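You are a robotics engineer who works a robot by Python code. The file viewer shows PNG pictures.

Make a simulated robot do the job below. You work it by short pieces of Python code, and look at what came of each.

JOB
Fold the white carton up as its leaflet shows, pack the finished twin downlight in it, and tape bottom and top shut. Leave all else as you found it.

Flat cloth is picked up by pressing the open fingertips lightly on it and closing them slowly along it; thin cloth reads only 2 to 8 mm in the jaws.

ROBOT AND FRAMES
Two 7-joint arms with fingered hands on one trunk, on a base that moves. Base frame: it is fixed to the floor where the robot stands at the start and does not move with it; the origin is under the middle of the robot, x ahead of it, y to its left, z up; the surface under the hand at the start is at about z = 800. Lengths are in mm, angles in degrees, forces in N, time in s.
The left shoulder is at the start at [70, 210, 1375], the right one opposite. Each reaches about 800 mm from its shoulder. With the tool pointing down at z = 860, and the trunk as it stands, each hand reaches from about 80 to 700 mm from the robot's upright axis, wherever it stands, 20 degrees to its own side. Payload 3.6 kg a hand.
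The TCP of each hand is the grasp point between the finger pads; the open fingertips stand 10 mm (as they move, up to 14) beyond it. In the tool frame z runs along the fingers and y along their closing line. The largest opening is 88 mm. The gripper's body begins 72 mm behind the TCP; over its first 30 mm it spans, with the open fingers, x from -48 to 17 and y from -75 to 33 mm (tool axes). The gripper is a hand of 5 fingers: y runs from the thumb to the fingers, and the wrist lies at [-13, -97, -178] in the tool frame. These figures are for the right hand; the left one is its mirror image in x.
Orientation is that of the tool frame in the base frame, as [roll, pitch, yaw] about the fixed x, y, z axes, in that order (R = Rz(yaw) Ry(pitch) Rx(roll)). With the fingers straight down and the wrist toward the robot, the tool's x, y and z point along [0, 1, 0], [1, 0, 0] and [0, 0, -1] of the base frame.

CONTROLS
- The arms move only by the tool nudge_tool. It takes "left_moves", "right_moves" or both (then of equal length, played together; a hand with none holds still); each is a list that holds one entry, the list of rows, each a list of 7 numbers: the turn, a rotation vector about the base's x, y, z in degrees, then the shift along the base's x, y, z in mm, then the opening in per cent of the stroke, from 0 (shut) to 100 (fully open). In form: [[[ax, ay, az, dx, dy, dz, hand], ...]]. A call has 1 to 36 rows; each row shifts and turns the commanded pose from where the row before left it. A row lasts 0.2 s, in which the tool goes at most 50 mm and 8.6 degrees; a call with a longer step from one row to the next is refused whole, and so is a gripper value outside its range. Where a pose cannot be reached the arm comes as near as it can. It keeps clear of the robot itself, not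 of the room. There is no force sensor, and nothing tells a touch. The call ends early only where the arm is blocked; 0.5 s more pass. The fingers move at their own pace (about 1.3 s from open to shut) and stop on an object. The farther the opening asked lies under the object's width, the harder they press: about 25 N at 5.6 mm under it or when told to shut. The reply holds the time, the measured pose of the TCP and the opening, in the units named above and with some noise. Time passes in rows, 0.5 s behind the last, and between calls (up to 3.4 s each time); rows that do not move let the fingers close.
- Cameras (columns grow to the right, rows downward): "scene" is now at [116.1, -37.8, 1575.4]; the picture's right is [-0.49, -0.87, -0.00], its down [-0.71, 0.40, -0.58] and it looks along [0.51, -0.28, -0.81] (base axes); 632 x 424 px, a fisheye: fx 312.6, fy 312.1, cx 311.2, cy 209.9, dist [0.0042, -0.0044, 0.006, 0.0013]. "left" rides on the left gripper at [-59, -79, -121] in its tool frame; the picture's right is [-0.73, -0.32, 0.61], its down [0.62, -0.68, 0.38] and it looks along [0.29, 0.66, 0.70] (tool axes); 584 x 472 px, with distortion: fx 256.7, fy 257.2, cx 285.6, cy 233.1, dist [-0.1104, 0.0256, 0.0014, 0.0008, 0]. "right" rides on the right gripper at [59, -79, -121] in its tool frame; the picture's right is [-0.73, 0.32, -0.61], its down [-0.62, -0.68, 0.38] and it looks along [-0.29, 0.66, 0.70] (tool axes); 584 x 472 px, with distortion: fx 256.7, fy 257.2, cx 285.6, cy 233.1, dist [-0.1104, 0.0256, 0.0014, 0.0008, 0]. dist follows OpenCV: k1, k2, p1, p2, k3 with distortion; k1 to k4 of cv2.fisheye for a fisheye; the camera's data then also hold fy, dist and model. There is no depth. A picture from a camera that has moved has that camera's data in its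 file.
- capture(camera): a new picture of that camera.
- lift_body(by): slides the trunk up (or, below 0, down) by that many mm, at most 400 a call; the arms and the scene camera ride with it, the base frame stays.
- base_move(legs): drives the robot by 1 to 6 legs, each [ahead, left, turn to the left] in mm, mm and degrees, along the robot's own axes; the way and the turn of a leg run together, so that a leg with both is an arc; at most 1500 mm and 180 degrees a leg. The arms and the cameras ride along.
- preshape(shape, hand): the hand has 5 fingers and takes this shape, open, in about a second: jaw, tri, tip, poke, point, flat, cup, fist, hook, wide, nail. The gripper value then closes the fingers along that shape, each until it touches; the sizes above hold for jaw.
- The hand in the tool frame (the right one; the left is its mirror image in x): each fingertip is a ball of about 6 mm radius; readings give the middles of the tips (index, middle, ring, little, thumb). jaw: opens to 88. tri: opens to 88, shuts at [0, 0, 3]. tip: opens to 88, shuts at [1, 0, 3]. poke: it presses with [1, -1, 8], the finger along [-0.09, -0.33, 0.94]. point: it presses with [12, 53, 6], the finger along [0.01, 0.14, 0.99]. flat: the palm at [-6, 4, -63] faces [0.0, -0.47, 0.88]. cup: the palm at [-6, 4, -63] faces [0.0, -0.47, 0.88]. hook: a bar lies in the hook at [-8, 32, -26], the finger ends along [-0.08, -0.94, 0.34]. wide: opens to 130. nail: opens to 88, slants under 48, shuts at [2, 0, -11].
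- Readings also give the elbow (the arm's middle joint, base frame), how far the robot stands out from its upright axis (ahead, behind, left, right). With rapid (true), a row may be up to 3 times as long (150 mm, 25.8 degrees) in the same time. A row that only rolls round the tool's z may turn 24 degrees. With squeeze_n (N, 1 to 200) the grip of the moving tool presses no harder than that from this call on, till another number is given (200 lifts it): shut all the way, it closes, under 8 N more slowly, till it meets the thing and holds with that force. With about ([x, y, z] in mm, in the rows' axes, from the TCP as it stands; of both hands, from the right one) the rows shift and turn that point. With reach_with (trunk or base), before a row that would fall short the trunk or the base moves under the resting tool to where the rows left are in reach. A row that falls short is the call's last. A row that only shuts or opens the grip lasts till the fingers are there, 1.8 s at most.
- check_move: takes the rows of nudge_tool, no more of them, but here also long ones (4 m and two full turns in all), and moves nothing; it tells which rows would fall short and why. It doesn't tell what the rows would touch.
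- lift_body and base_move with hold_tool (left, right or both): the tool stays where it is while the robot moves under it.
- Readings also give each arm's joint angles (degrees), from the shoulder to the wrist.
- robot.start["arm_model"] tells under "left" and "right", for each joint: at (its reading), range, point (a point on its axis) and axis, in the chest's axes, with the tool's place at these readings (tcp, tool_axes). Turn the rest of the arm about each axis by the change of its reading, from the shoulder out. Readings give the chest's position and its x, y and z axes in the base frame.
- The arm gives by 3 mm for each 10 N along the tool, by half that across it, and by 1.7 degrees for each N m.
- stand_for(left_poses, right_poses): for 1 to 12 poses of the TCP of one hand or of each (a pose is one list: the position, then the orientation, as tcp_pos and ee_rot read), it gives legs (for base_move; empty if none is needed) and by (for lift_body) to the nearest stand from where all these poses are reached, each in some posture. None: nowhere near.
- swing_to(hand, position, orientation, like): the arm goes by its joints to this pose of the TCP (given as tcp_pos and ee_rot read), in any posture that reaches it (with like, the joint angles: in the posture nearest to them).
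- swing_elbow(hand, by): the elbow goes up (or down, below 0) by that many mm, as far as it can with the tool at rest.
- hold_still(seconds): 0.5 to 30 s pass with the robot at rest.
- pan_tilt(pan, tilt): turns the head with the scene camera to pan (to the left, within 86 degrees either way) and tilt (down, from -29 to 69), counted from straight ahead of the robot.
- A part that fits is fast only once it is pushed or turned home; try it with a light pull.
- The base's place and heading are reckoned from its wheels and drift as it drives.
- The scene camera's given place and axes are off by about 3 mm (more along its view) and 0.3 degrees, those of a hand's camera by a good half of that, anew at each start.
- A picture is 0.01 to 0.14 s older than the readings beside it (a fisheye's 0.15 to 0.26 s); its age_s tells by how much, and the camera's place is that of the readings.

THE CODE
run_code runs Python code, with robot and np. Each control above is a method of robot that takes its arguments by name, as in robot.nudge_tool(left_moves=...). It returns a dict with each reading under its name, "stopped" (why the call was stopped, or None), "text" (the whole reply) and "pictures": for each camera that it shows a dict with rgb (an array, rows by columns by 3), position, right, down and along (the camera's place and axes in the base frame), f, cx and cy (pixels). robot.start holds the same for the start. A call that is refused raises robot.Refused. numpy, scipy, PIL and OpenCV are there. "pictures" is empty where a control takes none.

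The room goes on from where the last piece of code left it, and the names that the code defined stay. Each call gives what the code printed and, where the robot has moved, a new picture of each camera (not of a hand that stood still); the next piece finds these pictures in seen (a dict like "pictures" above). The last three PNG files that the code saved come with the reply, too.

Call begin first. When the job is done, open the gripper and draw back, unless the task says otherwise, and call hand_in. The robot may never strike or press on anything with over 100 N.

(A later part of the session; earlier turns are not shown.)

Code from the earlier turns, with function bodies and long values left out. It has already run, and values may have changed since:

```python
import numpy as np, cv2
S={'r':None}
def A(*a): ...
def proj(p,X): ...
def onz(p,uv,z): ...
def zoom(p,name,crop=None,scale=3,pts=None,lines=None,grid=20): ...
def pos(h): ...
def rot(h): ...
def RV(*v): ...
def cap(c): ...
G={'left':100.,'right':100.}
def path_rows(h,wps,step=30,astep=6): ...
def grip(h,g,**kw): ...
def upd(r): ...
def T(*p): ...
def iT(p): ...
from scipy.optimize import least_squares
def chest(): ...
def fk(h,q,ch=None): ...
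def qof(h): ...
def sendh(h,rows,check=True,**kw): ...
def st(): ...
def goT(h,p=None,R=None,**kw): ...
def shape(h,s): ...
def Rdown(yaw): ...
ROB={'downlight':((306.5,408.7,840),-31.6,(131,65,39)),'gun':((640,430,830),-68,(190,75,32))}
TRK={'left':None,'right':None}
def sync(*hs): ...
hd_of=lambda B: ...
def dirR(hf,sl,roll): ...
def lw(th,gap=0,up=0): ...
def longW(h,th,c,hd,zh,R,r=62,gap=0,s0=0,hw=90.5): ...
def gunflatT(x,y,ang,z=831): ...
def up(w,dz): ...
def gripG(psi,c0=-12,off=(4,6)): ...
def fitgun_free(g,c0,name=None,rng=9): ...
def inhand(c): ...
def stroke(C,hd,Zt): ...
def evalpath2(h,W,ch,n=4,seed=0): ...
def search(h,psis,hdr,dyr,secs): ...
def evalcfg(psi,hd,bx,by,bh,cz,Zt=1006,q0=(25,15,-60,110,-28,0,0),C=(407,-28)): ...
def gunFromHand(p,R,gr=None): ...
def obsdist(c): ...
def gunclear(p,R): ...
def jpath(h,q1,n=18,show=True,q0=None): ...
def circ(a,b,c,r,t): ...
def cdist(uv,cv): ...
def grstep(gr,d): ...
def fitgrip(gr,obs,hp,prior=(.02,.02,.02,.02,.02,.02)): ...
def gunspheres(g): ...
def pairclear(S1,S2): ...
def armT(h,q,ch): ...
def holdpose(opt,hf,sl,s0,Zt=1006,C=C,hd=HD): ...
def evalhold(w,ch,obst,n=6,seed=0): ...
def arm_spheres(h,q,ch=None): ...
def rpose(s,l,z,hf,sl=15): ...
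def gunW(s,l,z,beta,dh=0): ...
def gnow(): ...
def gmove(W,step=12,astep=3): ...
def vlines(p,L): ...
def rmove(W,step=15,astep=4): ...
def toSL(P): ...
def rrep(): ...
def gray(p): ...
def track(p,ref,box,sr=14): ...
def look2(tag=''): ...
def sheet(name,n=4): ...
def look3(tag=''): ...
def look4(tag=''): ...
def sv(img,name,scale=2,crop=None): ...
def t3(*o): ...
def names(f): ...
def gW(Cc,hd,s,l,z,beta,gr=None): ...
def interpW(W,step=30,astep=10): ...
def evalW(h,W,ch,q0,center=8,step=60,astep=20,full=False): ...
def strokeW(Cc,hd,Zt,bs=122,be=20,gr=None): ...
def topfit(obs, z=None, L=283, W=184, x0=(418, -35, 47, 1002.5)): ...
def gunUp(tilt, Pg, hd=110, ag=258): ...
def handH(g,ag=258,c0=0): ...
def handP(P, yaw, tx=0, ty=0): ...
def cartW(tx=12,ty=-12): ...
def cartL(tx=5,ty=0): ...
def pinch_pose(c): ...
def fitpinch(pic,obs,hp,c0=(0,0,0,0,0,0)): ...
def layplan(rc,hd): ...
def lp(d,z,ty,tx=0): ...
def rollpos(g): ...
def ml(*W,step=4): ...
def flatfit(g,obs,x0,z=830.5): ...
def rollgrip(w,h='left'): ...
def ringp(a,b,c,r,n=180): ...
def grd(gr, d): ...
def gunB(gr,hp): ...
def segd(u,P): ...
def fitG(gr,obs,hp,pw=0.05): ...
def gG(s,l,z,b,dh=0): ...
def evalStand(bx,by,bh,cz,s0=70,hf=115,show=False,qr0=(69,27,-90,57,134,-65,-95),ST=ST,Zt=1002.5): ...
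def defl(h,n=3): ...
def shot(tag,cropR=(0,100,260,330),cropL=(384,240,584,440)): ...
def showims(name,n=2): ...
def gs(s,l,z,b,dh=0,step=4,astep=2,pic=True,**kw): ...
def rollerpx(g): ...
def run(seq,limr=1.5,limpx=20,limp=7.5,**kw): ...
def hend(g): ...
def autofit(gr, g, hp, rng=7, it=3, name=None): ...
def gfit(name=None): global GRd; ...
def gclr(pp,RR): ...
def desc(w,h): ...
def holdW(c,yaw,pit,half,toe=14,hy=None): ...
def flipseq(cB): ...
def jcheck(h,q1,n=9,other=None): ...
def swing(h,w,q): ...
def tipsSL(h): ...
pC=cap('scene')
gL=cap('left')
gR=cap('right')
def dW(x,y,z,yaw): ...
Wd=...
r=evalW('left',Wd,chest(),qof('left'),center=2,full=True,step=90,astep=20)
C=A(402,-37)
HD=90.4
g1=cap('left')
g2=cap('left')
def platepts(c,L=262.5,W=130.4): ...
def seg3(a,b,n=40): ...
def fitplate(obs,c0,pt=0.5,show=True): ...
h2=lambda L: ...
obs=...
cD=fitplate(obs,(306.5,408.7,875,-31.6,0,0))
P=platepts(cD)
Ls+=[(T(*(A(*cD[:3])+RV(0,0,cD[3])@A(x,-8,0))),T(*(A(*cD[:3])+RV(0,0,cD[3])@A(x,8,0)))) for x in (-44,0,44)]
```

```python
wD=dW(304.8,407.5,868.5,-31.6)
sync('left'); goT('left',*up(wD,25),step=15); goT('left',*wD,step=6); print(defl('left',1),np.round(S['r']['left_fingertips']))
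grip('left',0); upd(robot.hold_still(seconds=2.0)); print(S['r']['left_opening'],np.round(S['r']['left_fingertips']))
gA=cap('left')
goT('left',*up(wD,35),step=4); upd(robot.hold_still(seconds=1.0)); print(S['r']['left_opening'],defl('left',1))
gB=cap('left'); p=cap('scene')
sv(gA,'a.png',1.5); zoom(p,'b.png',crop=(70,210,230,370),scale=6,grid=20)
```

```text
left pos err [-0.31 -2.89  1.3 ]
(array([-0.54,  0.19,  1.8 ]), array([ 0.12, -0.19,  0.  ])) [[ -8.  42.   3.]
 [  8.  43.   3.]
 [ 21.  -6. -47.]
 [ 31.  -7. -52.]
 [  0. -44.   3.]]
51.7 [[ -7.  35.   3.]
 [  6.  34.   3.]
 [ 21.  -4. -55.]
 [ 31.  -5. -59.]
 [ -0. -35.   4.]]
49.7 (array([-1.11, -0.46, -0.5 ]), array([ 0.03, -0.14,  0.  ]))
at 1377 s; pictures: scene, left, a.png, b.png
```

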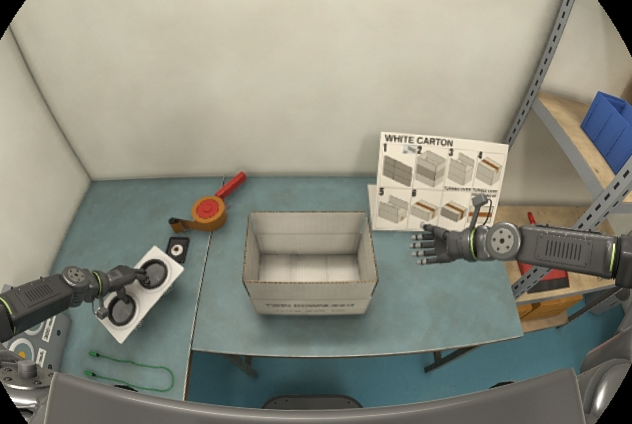

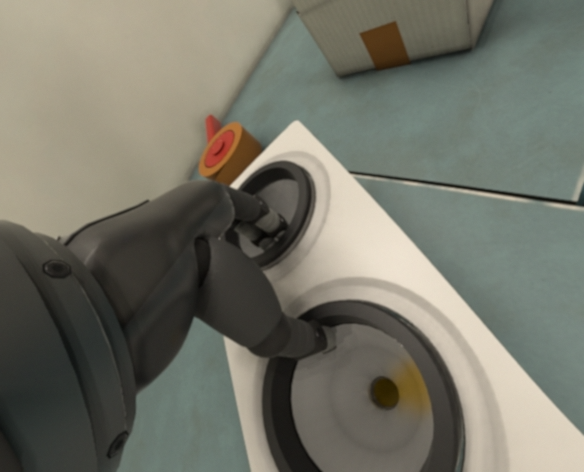

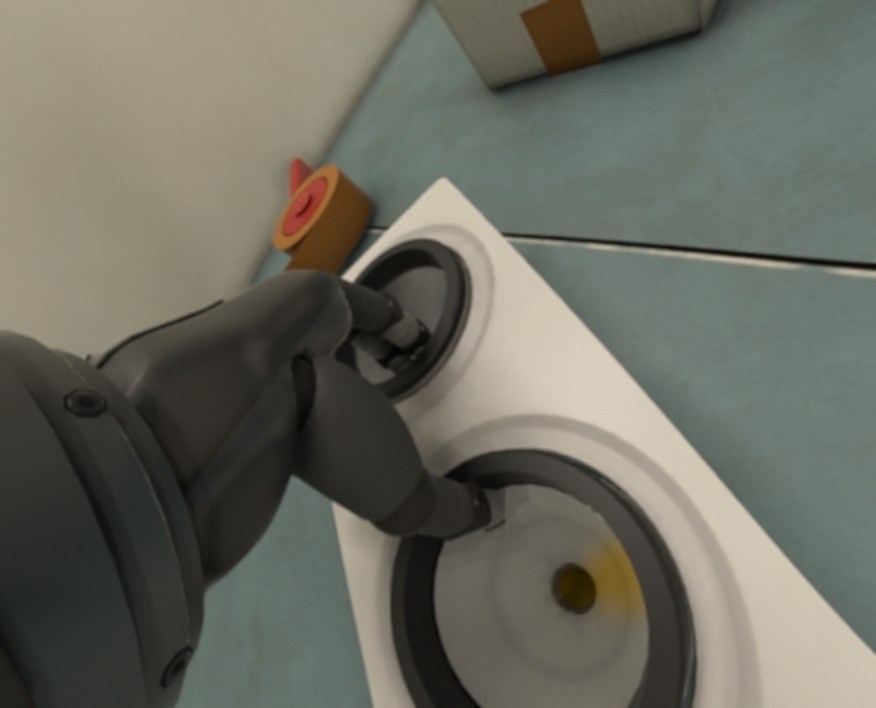

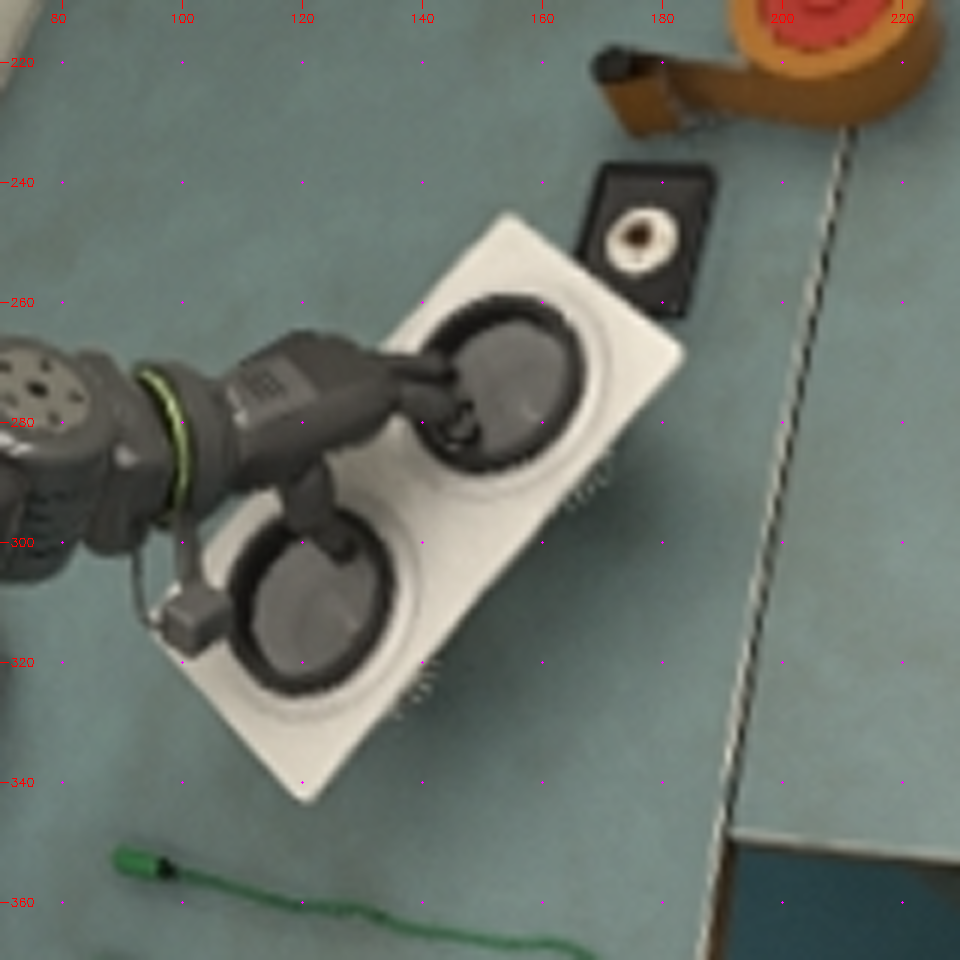

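```python
import inspect
st()
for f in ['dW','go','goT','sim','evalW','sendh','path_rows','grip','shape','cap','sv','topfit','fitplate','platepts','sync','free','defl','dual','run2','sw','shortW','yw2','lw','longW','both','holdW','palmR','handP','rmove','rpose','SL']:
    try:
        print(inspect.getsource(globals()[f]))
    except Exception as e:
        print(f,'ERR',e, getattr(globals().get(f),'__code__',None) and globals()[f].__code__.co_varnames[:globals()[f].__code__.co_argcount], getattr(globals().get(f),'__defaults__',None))
```

```text
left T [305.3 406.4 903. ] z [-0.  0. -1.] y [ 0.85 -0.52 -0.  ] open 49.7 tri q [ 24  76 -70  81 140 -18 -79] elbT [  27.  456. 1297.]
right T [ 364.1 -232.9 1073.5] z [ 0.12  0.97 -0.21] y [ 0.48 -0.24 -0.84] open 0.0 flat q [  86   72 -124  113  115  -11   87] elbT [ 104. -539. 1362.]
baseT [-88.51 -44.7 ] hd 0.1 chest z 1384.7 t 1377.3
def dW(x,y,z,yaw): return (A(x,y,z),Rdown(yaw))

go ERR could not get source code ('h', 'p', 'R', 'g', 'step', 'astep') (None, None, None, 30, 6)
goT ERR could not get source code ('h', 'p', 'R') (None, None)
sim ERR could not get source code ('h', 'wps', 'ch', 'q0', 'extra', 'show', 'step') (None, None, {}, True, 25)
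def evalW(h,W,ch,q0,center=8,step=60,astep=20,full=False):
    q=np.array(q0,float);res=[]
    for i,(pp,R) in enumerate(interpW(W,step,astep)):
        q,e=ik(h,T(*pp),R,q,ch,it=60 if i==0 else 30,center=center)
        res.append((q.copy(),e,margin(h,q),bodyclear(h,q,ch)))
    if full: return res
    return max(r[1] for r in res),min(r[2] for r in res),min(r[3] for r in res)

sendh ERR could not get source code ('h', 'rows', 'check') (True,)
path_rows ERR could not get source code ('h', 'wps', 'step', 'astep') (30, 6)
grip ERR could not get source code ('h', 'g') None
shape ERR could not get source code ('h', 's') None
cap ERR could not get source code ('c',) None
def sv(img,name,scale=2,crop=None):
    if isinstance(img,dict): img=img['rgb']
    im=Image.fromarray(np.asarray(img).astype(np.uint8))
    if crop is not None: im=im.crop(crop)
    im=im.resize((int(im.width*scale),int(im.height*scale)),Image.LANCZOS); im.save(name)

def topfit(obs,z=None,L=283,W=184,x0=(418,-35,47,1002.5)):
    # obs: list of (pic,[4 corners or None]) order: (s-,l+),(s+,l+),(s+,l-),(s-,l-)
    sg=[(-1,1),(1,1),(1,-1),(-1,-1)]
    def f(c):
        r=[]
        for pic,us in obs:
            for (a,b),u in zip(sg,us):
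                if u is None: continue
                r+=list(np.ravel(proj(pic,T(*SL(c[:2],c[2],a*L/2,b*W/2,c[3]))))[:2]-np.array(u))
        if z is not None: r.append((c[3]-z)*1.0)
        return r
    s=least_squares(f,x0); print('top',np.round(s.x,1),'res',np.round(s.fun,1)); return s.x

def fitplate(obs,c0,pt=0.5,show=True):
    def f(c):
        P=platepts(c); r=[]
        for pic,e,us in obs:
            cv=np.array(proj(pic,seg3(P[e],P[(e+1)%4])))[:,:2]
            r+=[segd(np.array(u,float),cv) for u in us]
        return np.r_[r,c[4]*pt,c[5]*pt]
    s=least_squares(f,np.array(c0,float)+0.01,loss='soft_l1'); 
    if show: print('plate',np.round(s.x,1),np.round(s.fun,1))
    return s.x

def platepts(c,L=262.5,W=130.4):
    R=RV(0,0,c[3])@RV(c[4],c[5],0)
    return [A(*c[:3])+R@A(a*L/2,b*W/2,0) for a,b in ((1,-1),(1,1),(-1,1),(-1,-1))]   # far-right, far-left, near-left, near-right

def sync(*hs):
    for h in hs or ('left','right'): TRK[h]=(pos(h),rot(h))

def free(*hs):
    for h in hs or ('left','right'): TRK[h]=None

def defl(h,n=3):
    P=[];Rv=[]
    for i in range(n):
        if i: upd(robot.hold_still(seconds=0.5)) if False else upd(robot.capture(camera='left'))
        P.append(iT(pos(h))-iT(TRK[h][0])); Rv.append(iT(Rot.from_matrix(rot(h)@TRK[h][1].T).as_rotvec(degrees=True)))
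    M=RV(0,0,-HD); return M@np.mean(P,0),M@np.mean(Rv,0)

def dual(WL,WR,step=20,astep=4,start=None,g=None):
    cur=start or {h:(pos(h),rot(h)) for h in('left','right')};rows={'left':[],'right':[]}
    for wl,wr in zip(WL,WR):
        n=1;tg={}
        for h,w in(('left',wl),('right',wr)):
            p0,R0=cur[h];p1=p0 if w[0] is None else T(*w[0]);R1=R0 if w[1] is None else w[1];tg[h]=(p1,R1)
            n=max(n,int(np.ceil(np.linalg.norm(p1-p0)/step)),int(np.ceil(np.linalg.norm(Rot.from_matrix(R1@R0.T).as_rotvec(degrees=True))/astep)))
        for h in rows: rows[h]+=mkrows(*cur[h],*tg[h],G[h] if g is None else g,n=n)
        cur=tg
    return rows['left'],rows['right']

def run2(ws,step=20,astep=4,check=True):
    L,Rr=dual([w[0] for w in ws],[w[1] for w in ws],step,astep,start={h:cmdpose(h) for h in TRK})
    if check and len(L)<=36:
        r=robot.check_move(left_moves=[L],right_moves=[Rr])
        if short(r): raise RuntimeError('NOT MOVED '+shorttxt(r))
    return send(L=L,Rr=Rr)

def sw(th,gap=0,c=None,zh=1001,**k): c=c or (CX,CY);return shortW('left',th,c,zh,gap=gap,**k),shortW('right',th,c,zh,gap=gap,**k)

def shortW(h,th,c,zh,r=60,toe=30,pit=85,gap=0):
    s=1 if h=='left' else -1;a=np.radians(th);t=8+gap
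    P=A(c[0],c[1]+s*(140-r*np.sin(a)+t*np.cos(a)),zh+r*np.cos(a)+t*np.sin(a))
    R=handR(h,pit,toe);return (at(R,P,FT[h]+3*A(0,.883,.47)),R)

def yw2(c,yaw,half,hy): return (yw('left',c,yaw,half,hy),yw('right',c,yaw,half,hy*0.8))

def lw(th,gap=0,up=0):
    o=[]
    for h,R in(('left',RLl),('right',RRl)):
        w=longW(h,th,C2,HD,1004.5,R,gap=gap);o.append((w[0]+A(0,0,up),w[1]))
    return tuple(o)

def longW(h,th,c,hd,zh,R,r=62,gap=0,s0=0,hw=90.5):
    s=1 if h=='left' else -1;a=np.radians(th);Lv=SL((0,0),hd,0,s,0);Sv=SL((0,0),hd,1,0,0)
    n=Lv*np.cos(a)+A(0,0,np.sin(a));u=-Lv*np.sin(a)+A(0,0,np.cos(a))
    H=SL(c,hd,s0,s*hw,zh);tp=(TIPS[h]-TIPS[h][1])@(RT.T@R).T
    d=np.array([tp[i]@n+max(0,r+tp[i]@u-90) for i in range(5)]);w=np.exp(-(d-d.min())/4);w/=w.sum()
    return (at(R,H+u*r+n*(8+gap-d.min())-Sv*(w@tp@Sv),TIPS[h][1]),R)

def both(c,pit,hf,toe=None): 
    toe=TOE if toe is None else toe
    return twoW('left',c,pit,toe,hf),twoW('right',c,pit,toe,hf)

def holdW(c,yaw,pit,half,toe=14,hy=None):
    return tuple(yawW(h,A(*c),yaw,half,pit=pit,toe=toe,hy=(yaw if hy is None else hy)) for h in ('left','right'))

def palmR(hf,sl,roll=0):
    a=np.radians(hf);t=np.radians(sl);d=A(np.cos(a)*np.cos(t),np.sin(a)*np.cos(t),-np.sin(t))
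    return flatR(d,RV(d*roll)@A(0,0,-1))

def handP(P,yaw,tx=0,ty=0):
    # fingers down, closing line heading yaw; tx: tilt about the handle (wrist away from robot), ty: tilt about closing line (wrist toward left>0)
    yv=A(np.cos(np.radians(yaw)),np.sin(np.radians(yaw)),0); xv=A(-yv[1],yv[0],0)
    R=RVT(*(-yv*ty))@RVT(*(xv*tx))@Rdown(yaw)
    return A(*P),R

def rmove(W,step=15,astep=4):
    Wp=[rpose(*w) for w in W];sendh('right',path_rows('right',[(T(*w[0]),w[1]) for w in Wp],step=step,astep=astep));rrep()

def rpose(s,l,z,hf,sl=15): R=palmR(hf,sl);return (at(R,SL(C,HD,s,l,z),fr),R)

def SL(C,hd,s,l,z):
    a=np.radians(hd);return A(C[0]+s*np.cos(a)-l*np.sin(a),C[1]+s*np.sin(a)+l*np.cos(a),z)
at 1377 s; pictures: none, as the robot has not moved
```

```python
g=cap('scene'); sv(g,'a.png',2)
g2=cap('left'); sv(g2,'b.png',1.5)
print(C,HD,G,TRK['left'] and iT(TRK['left'][0]),TRK['right'])
```

```text
[402. -37.] 90.4 {'left': 0.0, 'right': 100.0} [304.8 407.5 903.5] None
at 1377 s; pictures: a.png, b.png
```

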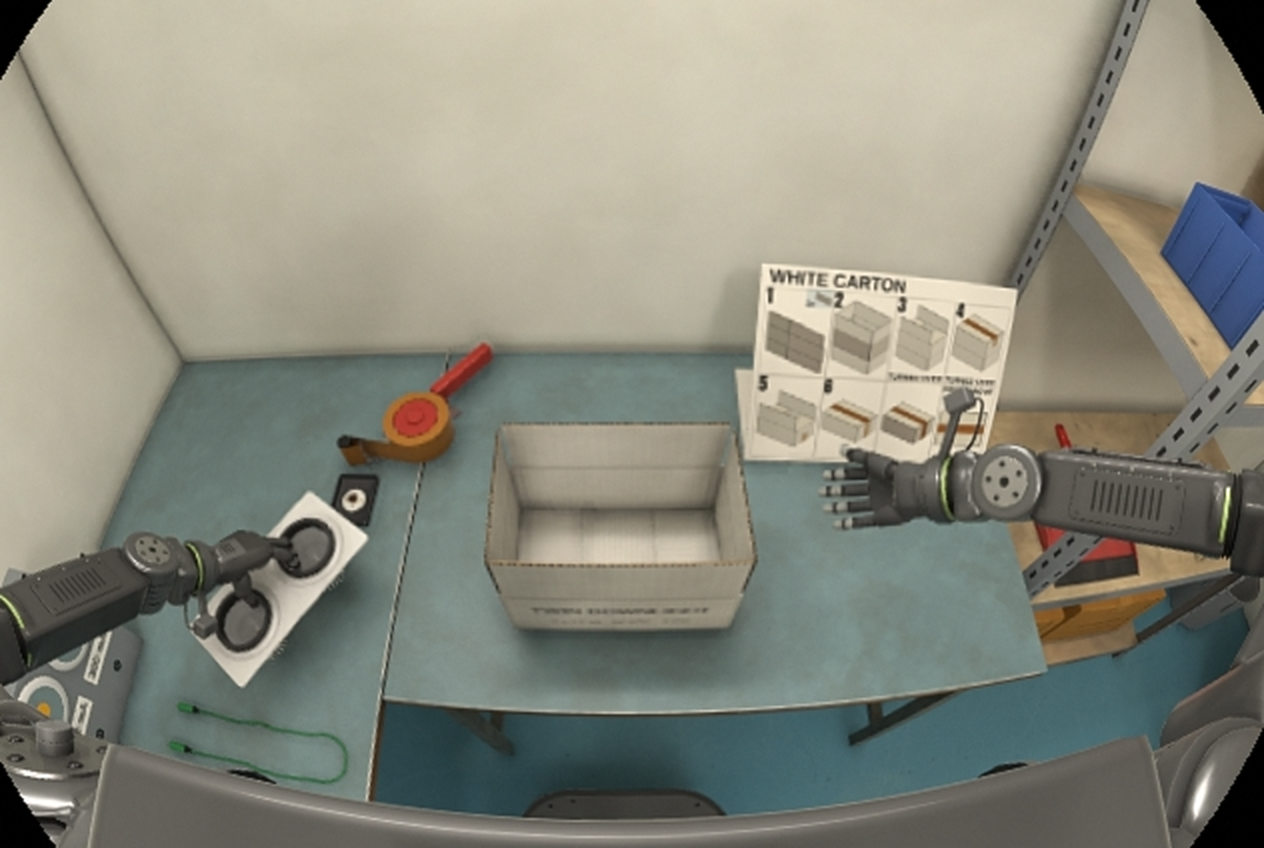

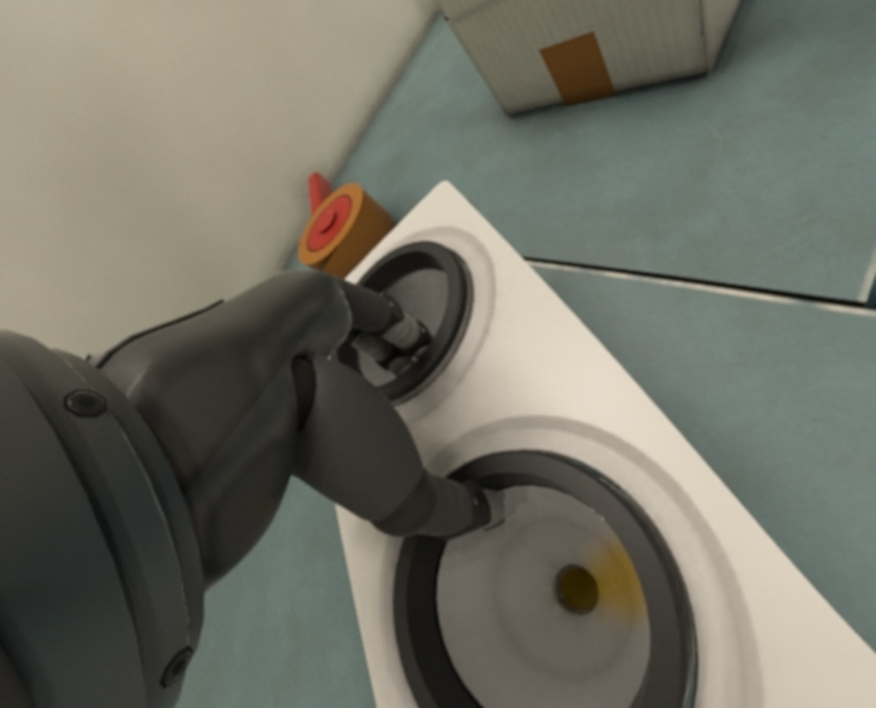

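```python
W=[dW(306.5,408.7,1000,-31.6),dW(315,370,1095,-38)]
sendh('left',path_rows('left',[(T(*w[0]),w[1]) for w in W],step=12,astep=2.5))
st()
```

```text
left T [ 315.2  368.6 1096.1] z [-0.01  0.01 -1.  ] y [ 0.79 -0.61 -0.01] open 49.1 tri q [ 36  97 -62 109 112 -33 -41] elbT [ -15.  474. 1403.]
right T [ 364.  -233.  1073.5] z [ 0.12  0.97 -0.21] y [ 0.48 -0.24 -0.84] open 0.0 flat q [  86   72 -124  113  115  -11   87] elbT [ 104. -539. 1362.]
baseT [-88.51 -44.7 ] hd 0.1 chest z 1384.7 t 1382.0
at 1382 s; pictures: scene, left
```

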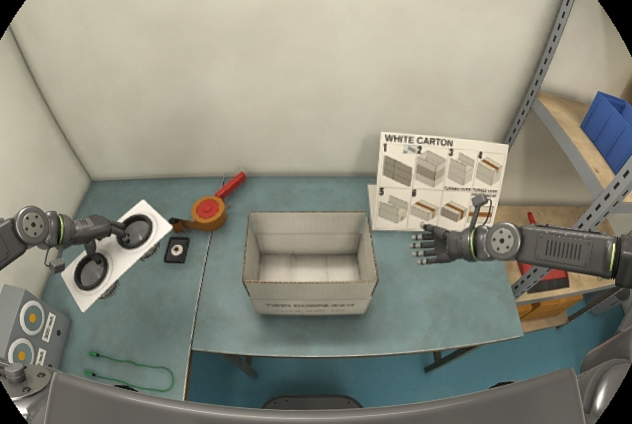

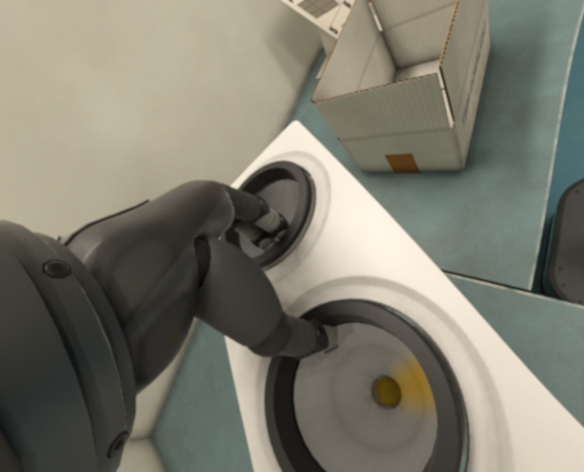

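```python
W=[dW(340,260,1095,-60),dW(402,-37,1095,-89.6)]
sendh('left',path_rows('left',[(T(*w[0]),w[1]) for w in W],step=15,astep=2.5))
st()
g=cap('scene'); sv(g,'a.png',4,crop=(220,130,420,330))
g2=cap('left'); sv(g2,'b.png',2)
g3=cap('right'); sv(g3,'c.png',2)
```

```text
left T [ 401.2  -38.5 1097. ] z [-0.  0. -1.] y [ 0.01 -1.   -0.  ] open 48.9 tri q [ 61  29 -70  92  85 -65 -36] elbT [ 229.  294. 1259.]
right T [ 364.  -235.5 1073.7] z [ 0.12  0.97 -0.21] y [ 0.48 -0.24 -0.84] open 0.0 flat q [  85   72 -124  113  115  -11   86] elbT [ 100. -539. 1362.]
baseT [-88.51 -44.7 ] hd 0.1 chest z 1387.0 t 1389.2
at 1389 s; pictures: scene, left, a.png, b.png, c.png
```

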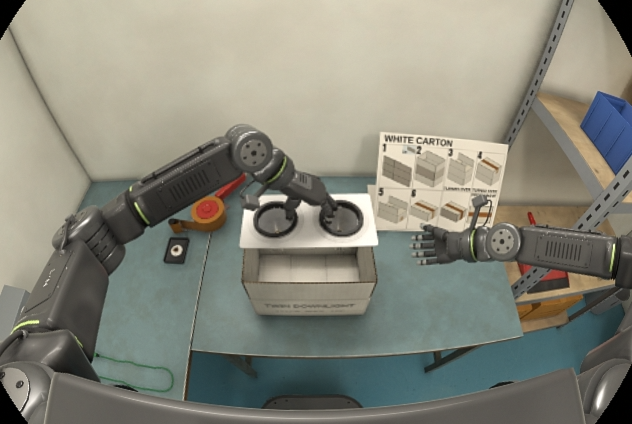

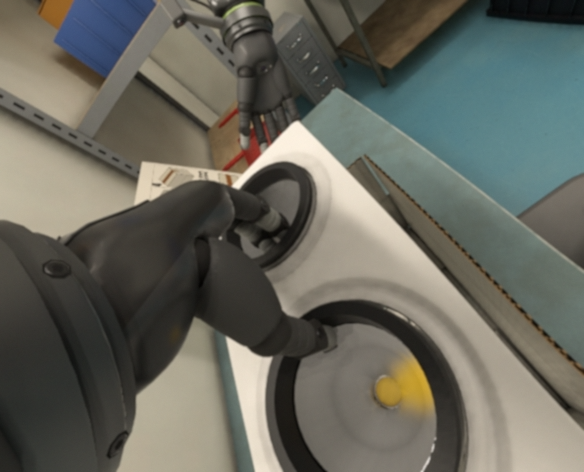

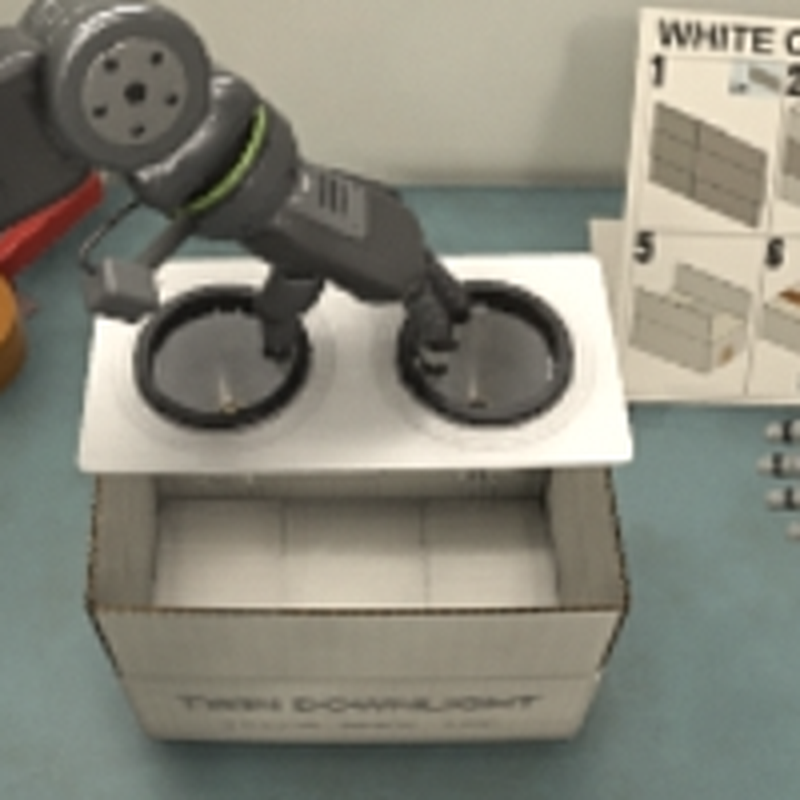

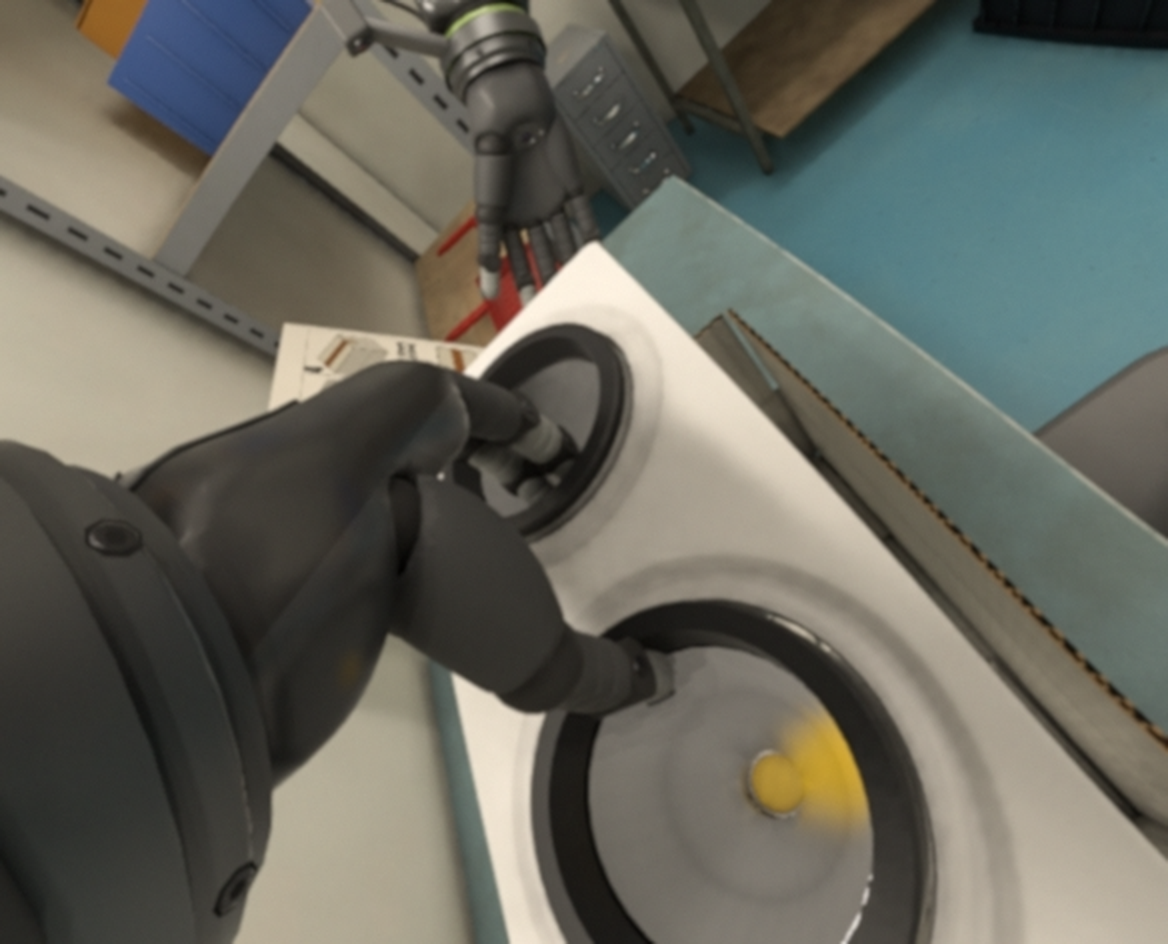

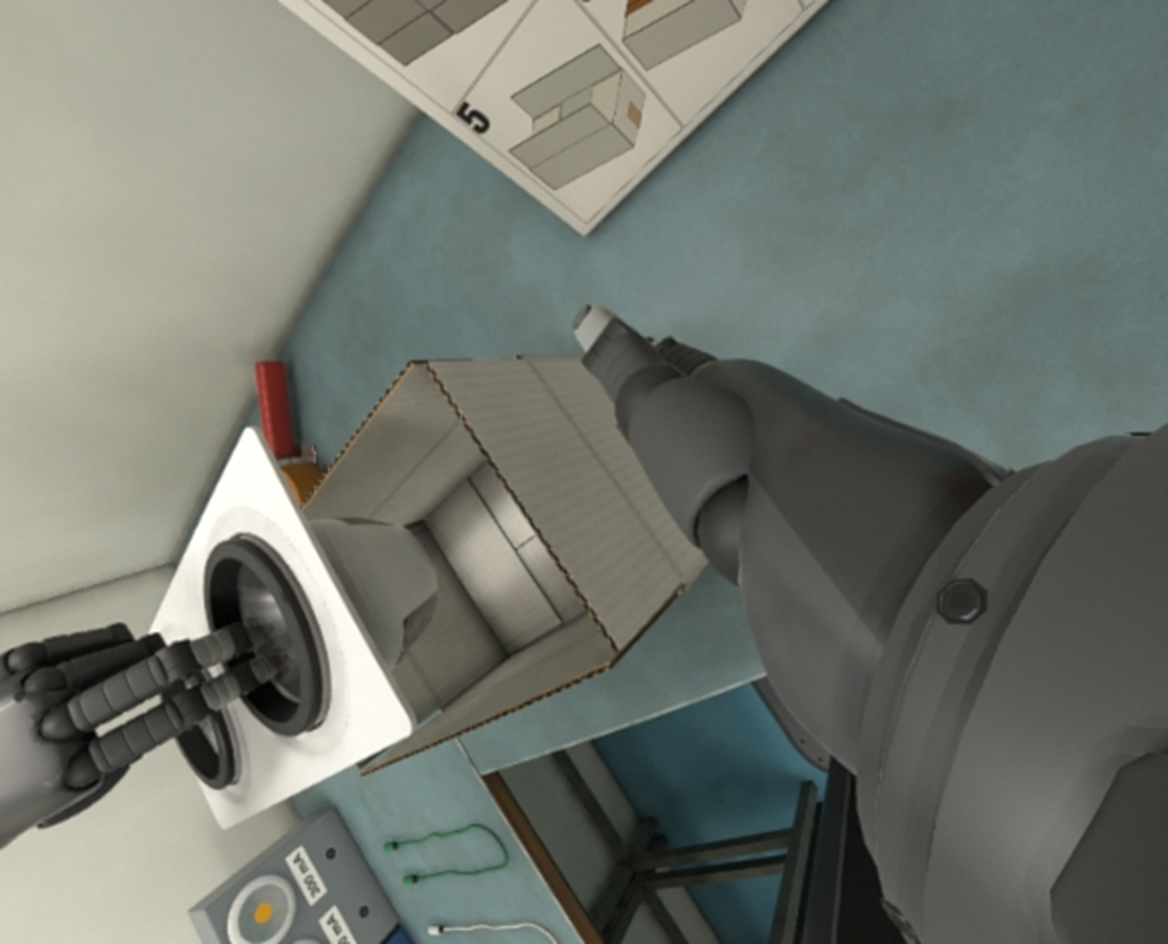

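```python
W=[dW(402,-37,1015,-89.6)]
sendh('left',path_rows('left',[(T(*w[0]),w[1]) for w in W],step=10,astep=2.5))
st()
g=cap('scene'); sv(g,'a.png',6,crop=(230,170,400,320))
g2=cap('left'); sv(g2,'b.png',2)
g3=cap('right'); sv(g3,'c.png',3,crop=(80,150,400,450))
```

```text
left T [ 401.9  -37.7 1016. ] z [-0. -0. -1.] y [ 0.01 -1.   -0.  ] open 48.9 tri q [ 54  26 -72  84  82 -58 -44] elbT [ 215.  280. 1226.]
right T [ 364.3 -235.6 1073.7] z [ 0.12  0.97 -0.21] y [ 0.48 -0.24 -0.84] open 0.0 flat q [  85   72 -124  113  115  -11   86] elbT [ 102. -537. 1360.]
baseT [-88.51 -44.7 ] hd 0.1 chest z 1387.0 t 1391.4
at 1391 s; pictures: scene, left, a.png, b.png, c.png
```

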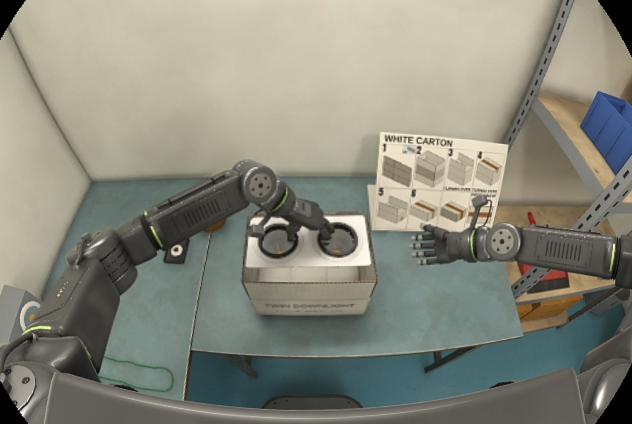

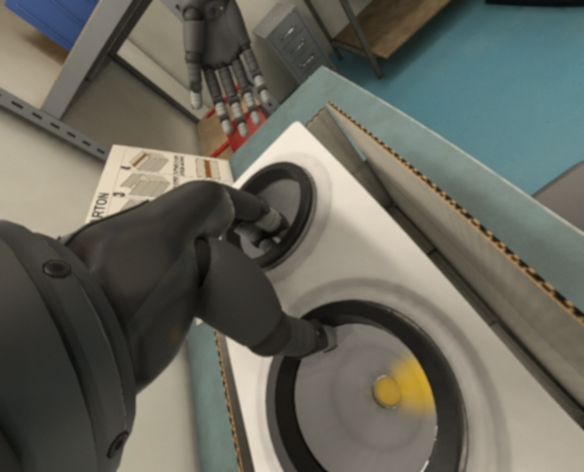

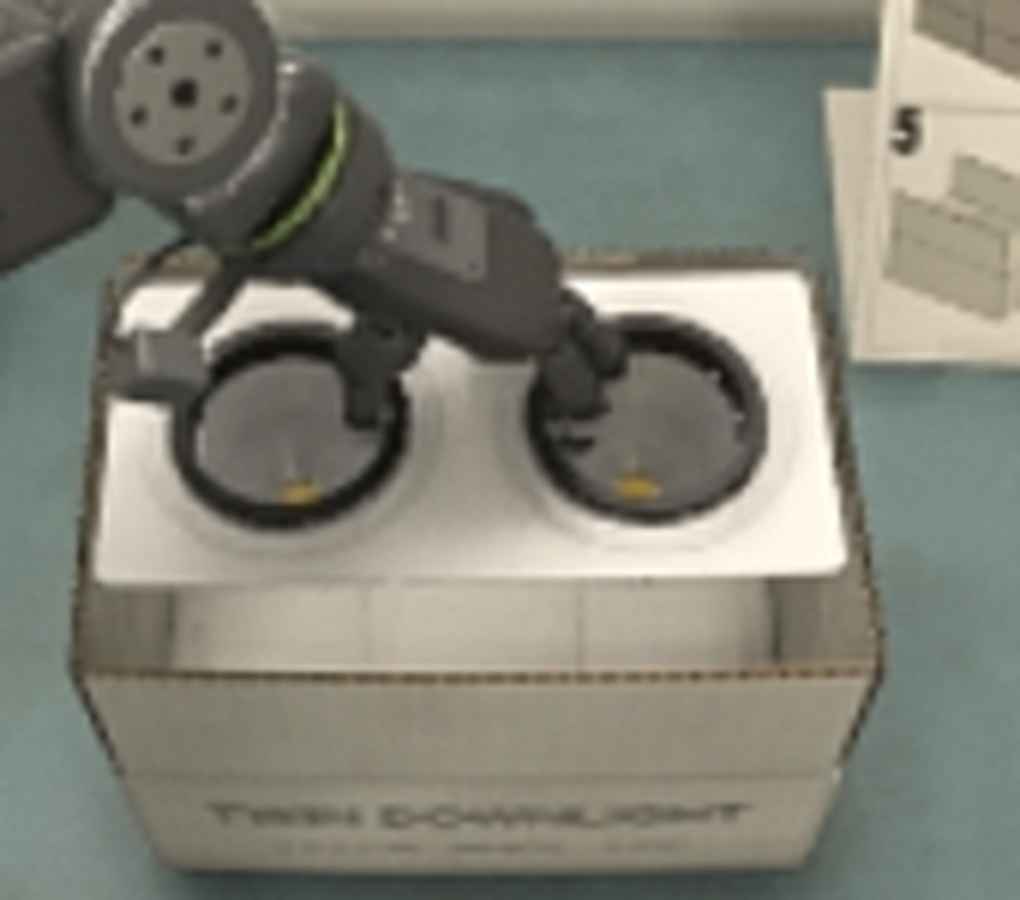

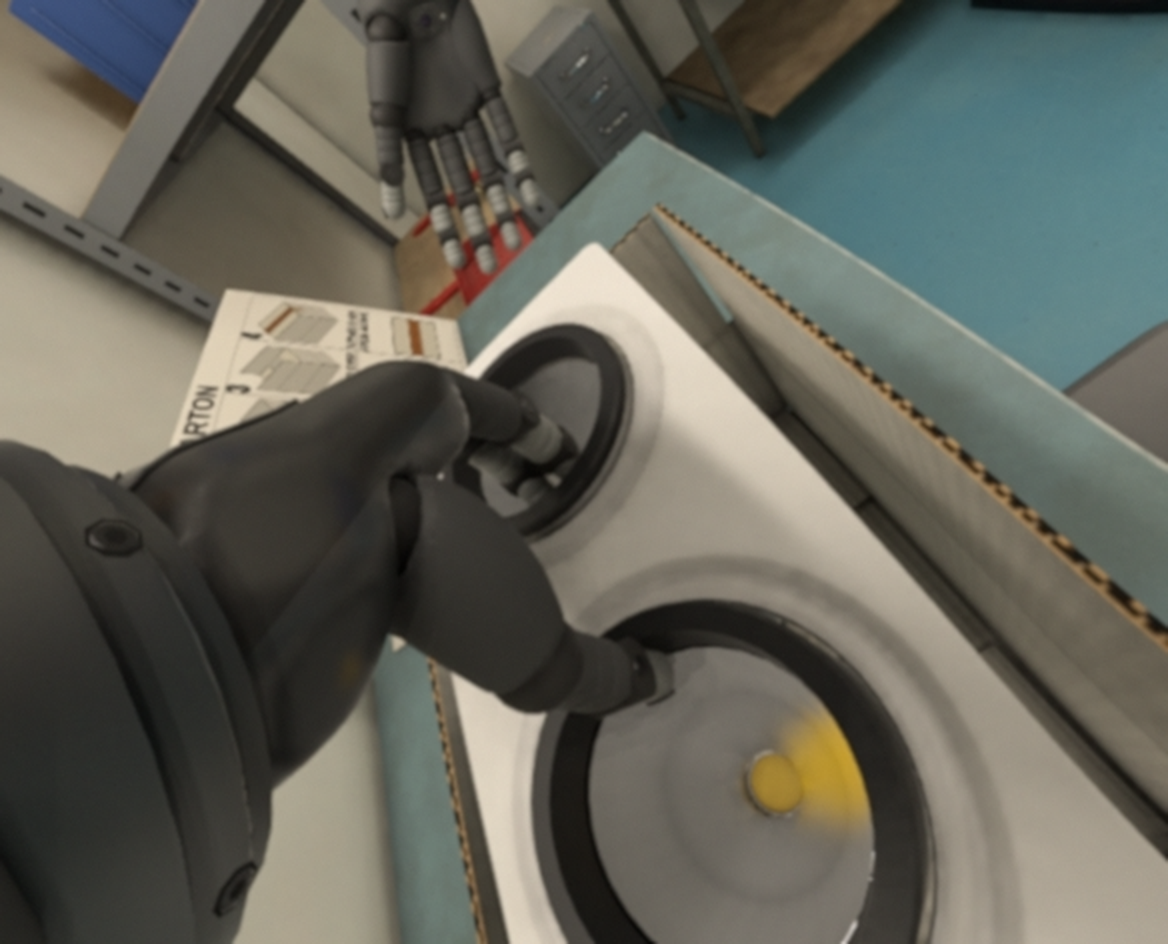

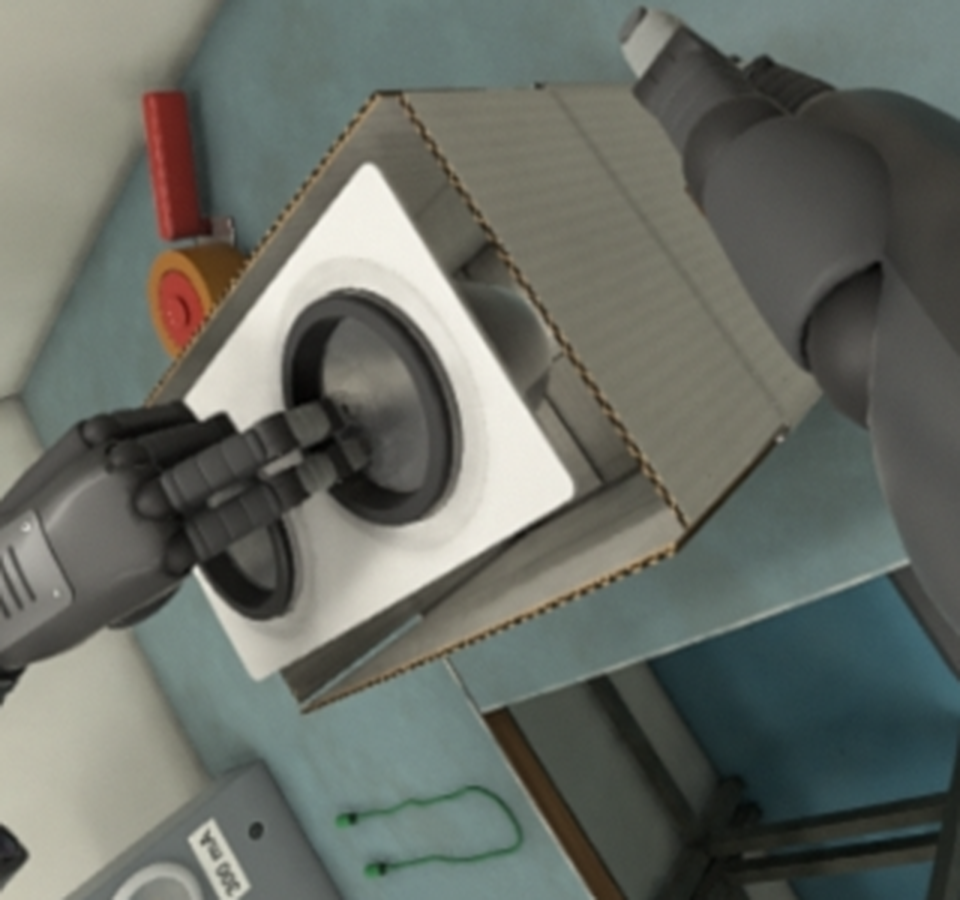

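```python
def u6(u,v): return (230+u/6-0.5,170+v/6-0.5)
for n,u,z in [('pl FL',(122,283),1017),('pl FR',(807,270),1017),('pl NL',(95,584),1017),('pl NR',(850,577),1017),('rim NL',(75,668),998),('rim NR',(882,665),998),('rim FL',(110,258),998),('rim FR',(812,255),998),('rimL',(92,450),998),('rimR',(850,450),998)]:
    print(n,np.round(iT(onz(g,*u6(*u),z)),1) if False else None, end=' ')
    try:
        p=onz(g,u6(*u),z)
    except Exception as e:
        p=onz(g,*u6(*u),z)
    print(np.round(p,1),np.round(iT(p),1))
def u3(u,v): return (80+u/3-0.5,150+v/3-0.5)
for n,u,z in [('pl FR',(370,158),1022),('pl NR',(578,490),1022),('pl NL',(255,684),1022),('rim FR',(400,92),1002.5),('rim NR',(686,528),1002.5),('rimNlongR',(675,550),1002.5),('rim NL',(303,712),1002.5),('rimFlongR',(378,92),1002.5)]:
    try:
        p=onz(g3,u3(*u),z)
    except Exception as e:
        p=onz(g3,*u3(*u),z)
    print(n,np.round(p,1),np.round(iT(p),1))
```

```text
pl FL None [ 479.5  -11.7 1017. ] [ 468.9  100.5 1017. ]
pl FR None [ 425.5 -271.4 1017. ] [ 477.1 -164.5 1017. ]
pl NL None [ 350.8   13.1 1017. ] [ 338.1   94.6 1017. ]
pl NR None [ 294.3 -243.3 1017. ] [ 343.  -167.9 1017. ]
rim NL None [329.4  26.5 998. ] [314.1 102.6 998. ]
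rim NR None [ 266.8 -249.4  998. ] [ 317.6 -180.3  998. ]
rim FL None [508.   -6.8 998. ] [495.6 112.  998. ]
rim FR None [ 445.3 -283.   998. ] [ 499.1 -171.2  998. ]
rimL None [418.5   9.9 998. ] [404.6 107.3 998. ]
rimR None [ 354.2 -267.2  998. ] [ 406.8 -177.1  998. ]
pl FR [ 414.8 -272.6 1022. ] [ 467.  -168.2 1022. ]
pl NR [ 293.8 -244.9 1022. ] [ 342.8 -169.5 1022. ]
pl NL [ 348.4    5.8 1022. ] [ 337.5   87.  1022. ]
rim FR [ 431.4 -286.2 1002.5] [ 486.3 -177.6 1002.5]
rim NR [ 263.5 -249.  1002.5] [ 314.3 -180.6 1002.5]
rimNlongR [ 260.9 -239.7 1002.5] [ 309.6 -172.2 1002.5]
rim NL [ 325.5   25.  1002.5] [ 310.7  100.3 1002.5]
rimFlongR [ 440.2 -279.7 1002.5] [ 493.3 -169.2 1002.5]
at 1391 s; pictures: none, as the robot has not moved
```

```python
sendh('left',path_rows('left',[(T(402,-37,960),Rdown(-89.8))],step=7,astep=2.5))
st()
g=cap('scene'); sv(g,'a.png',6,crop=(230,170,400,320))
g3=cap('right'); sv(g3,'c.png',3,crop=(80,150,400,450))
```

```text
left T [402.3 -37.4 962.3] z [-0.  0. -1.] y [ 0.01 -1.   -0.  ] open 48.4 tri q [ 50  23 -73  76  83 -54 -51] elbT [ 207.  264. 1208.]
right T [ 364.2 -235.6 1073.7] z [ 0.12  0.97 -0.21] y [ 0.48 -0.24 -0.84] open 0.0 flat q [  85   72 -124  113  116  -11   86] elbT [ 102. -537. 1360.]
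baseT [-88.51 -44.7 ] hd 0.1 chest z 1387.4 t 1393.5
at 1393 s; pictures: scene, left, a.png, c.png
```

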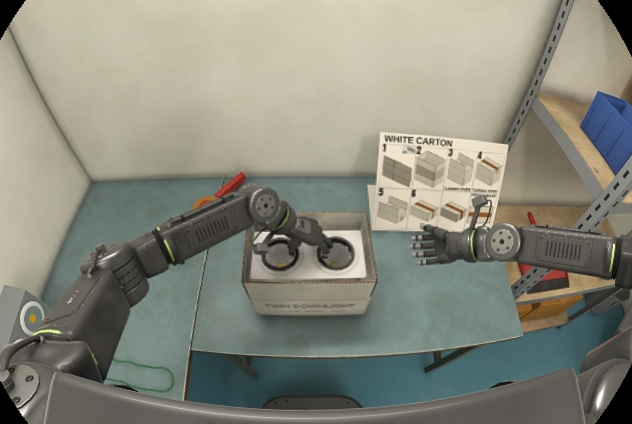

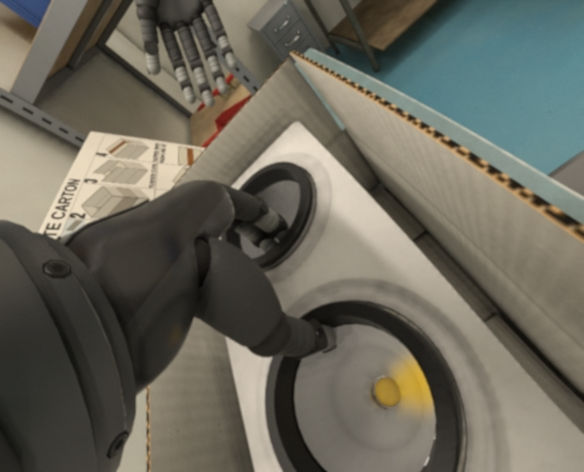

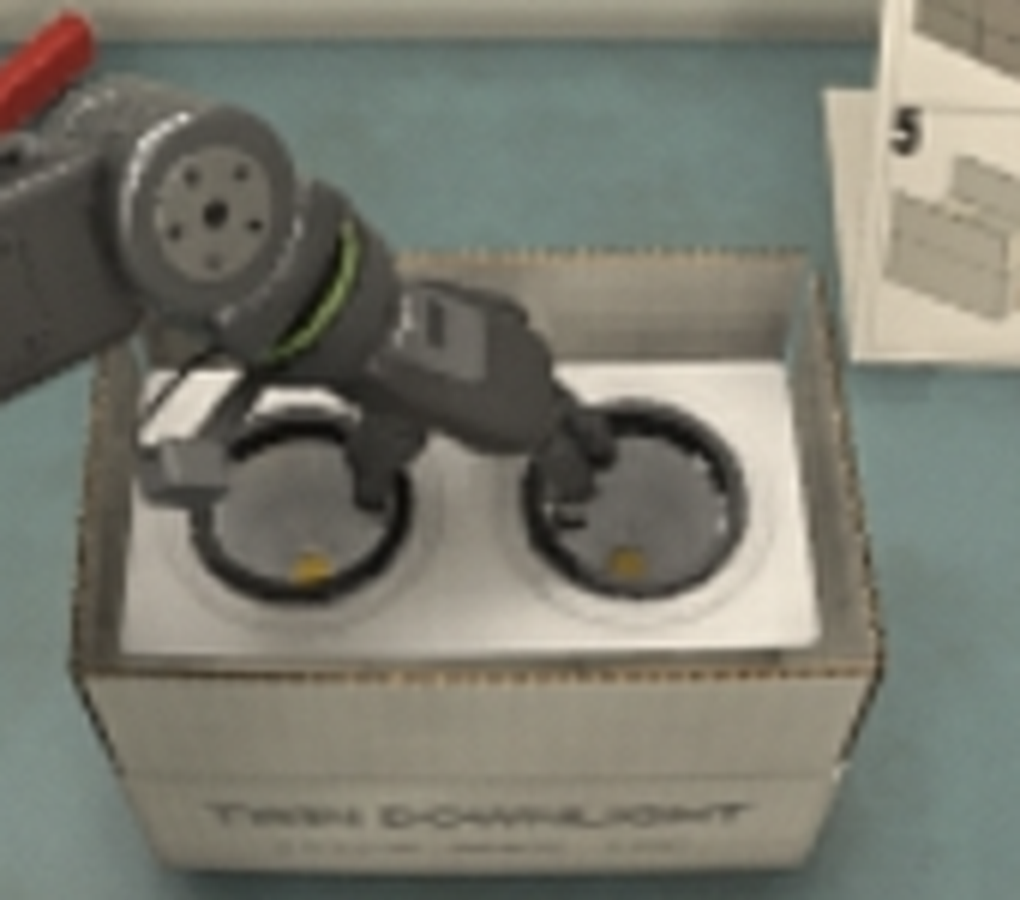

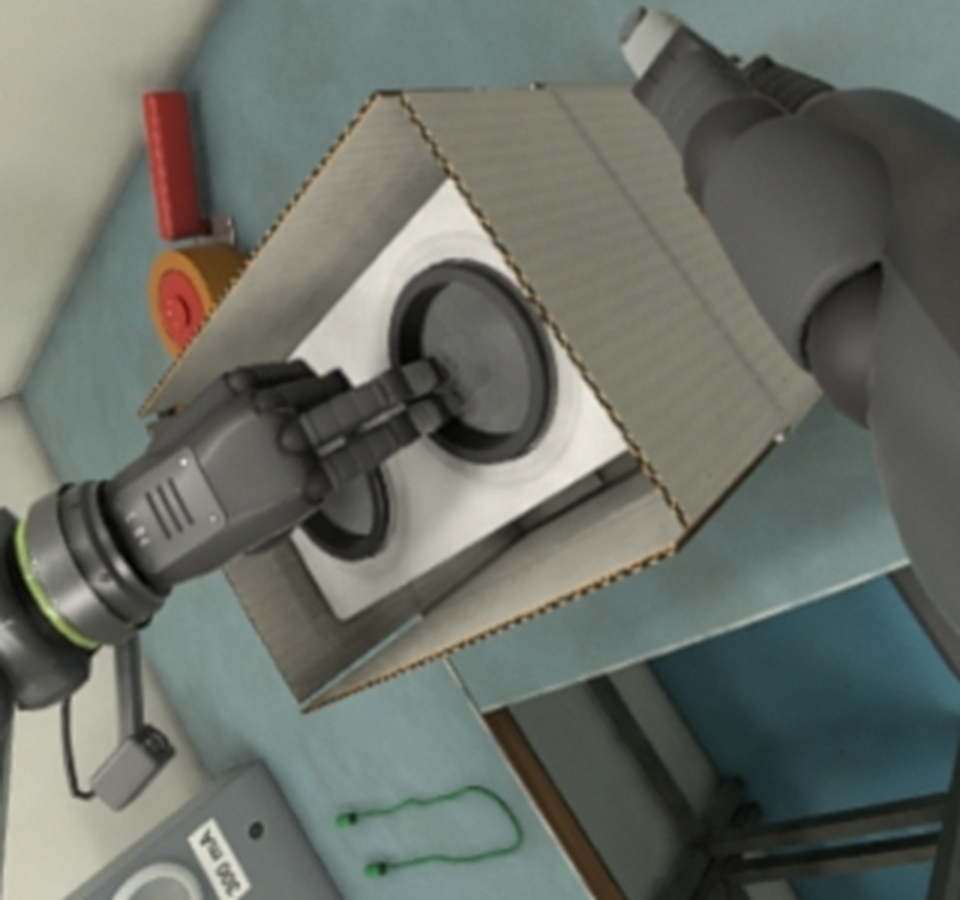

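```python
sendh('left',path_rows('left',[(T(402.5,-37,890),Rdown(-89.8))],step=7,astep=2.5))
st()
g=cap('scene'); sv(g,'a.png',6,crop=(230,170,400,320))
g3=cap('right'); sv(g3,'c.png',3,crop=(80,150,400,450))
```

```text
left T [402.2 -37.5 891.3] z [-0.  0. -1.] y [ 0.01 -1.   -0.  ] open 47.9 tri q [ 45  17 -72  61  85 -49 -64] elbT [ 201.  229. 1177.]
right T [ 364.2 -235.6 1073.8] z [ 0.12  0.97 -0.21] y [ 0.48 -0.24 -0.84] open 0.0 flat q [  85   72 -124  113  116  -11   86] elbT [ 102. -537. 1360.]
baseT [-88.51 -44.7 ] hd 0.1 chest z 1387.4 t 1396.2
at 1396 s; pictures: scene, left, a.png, c.png
```

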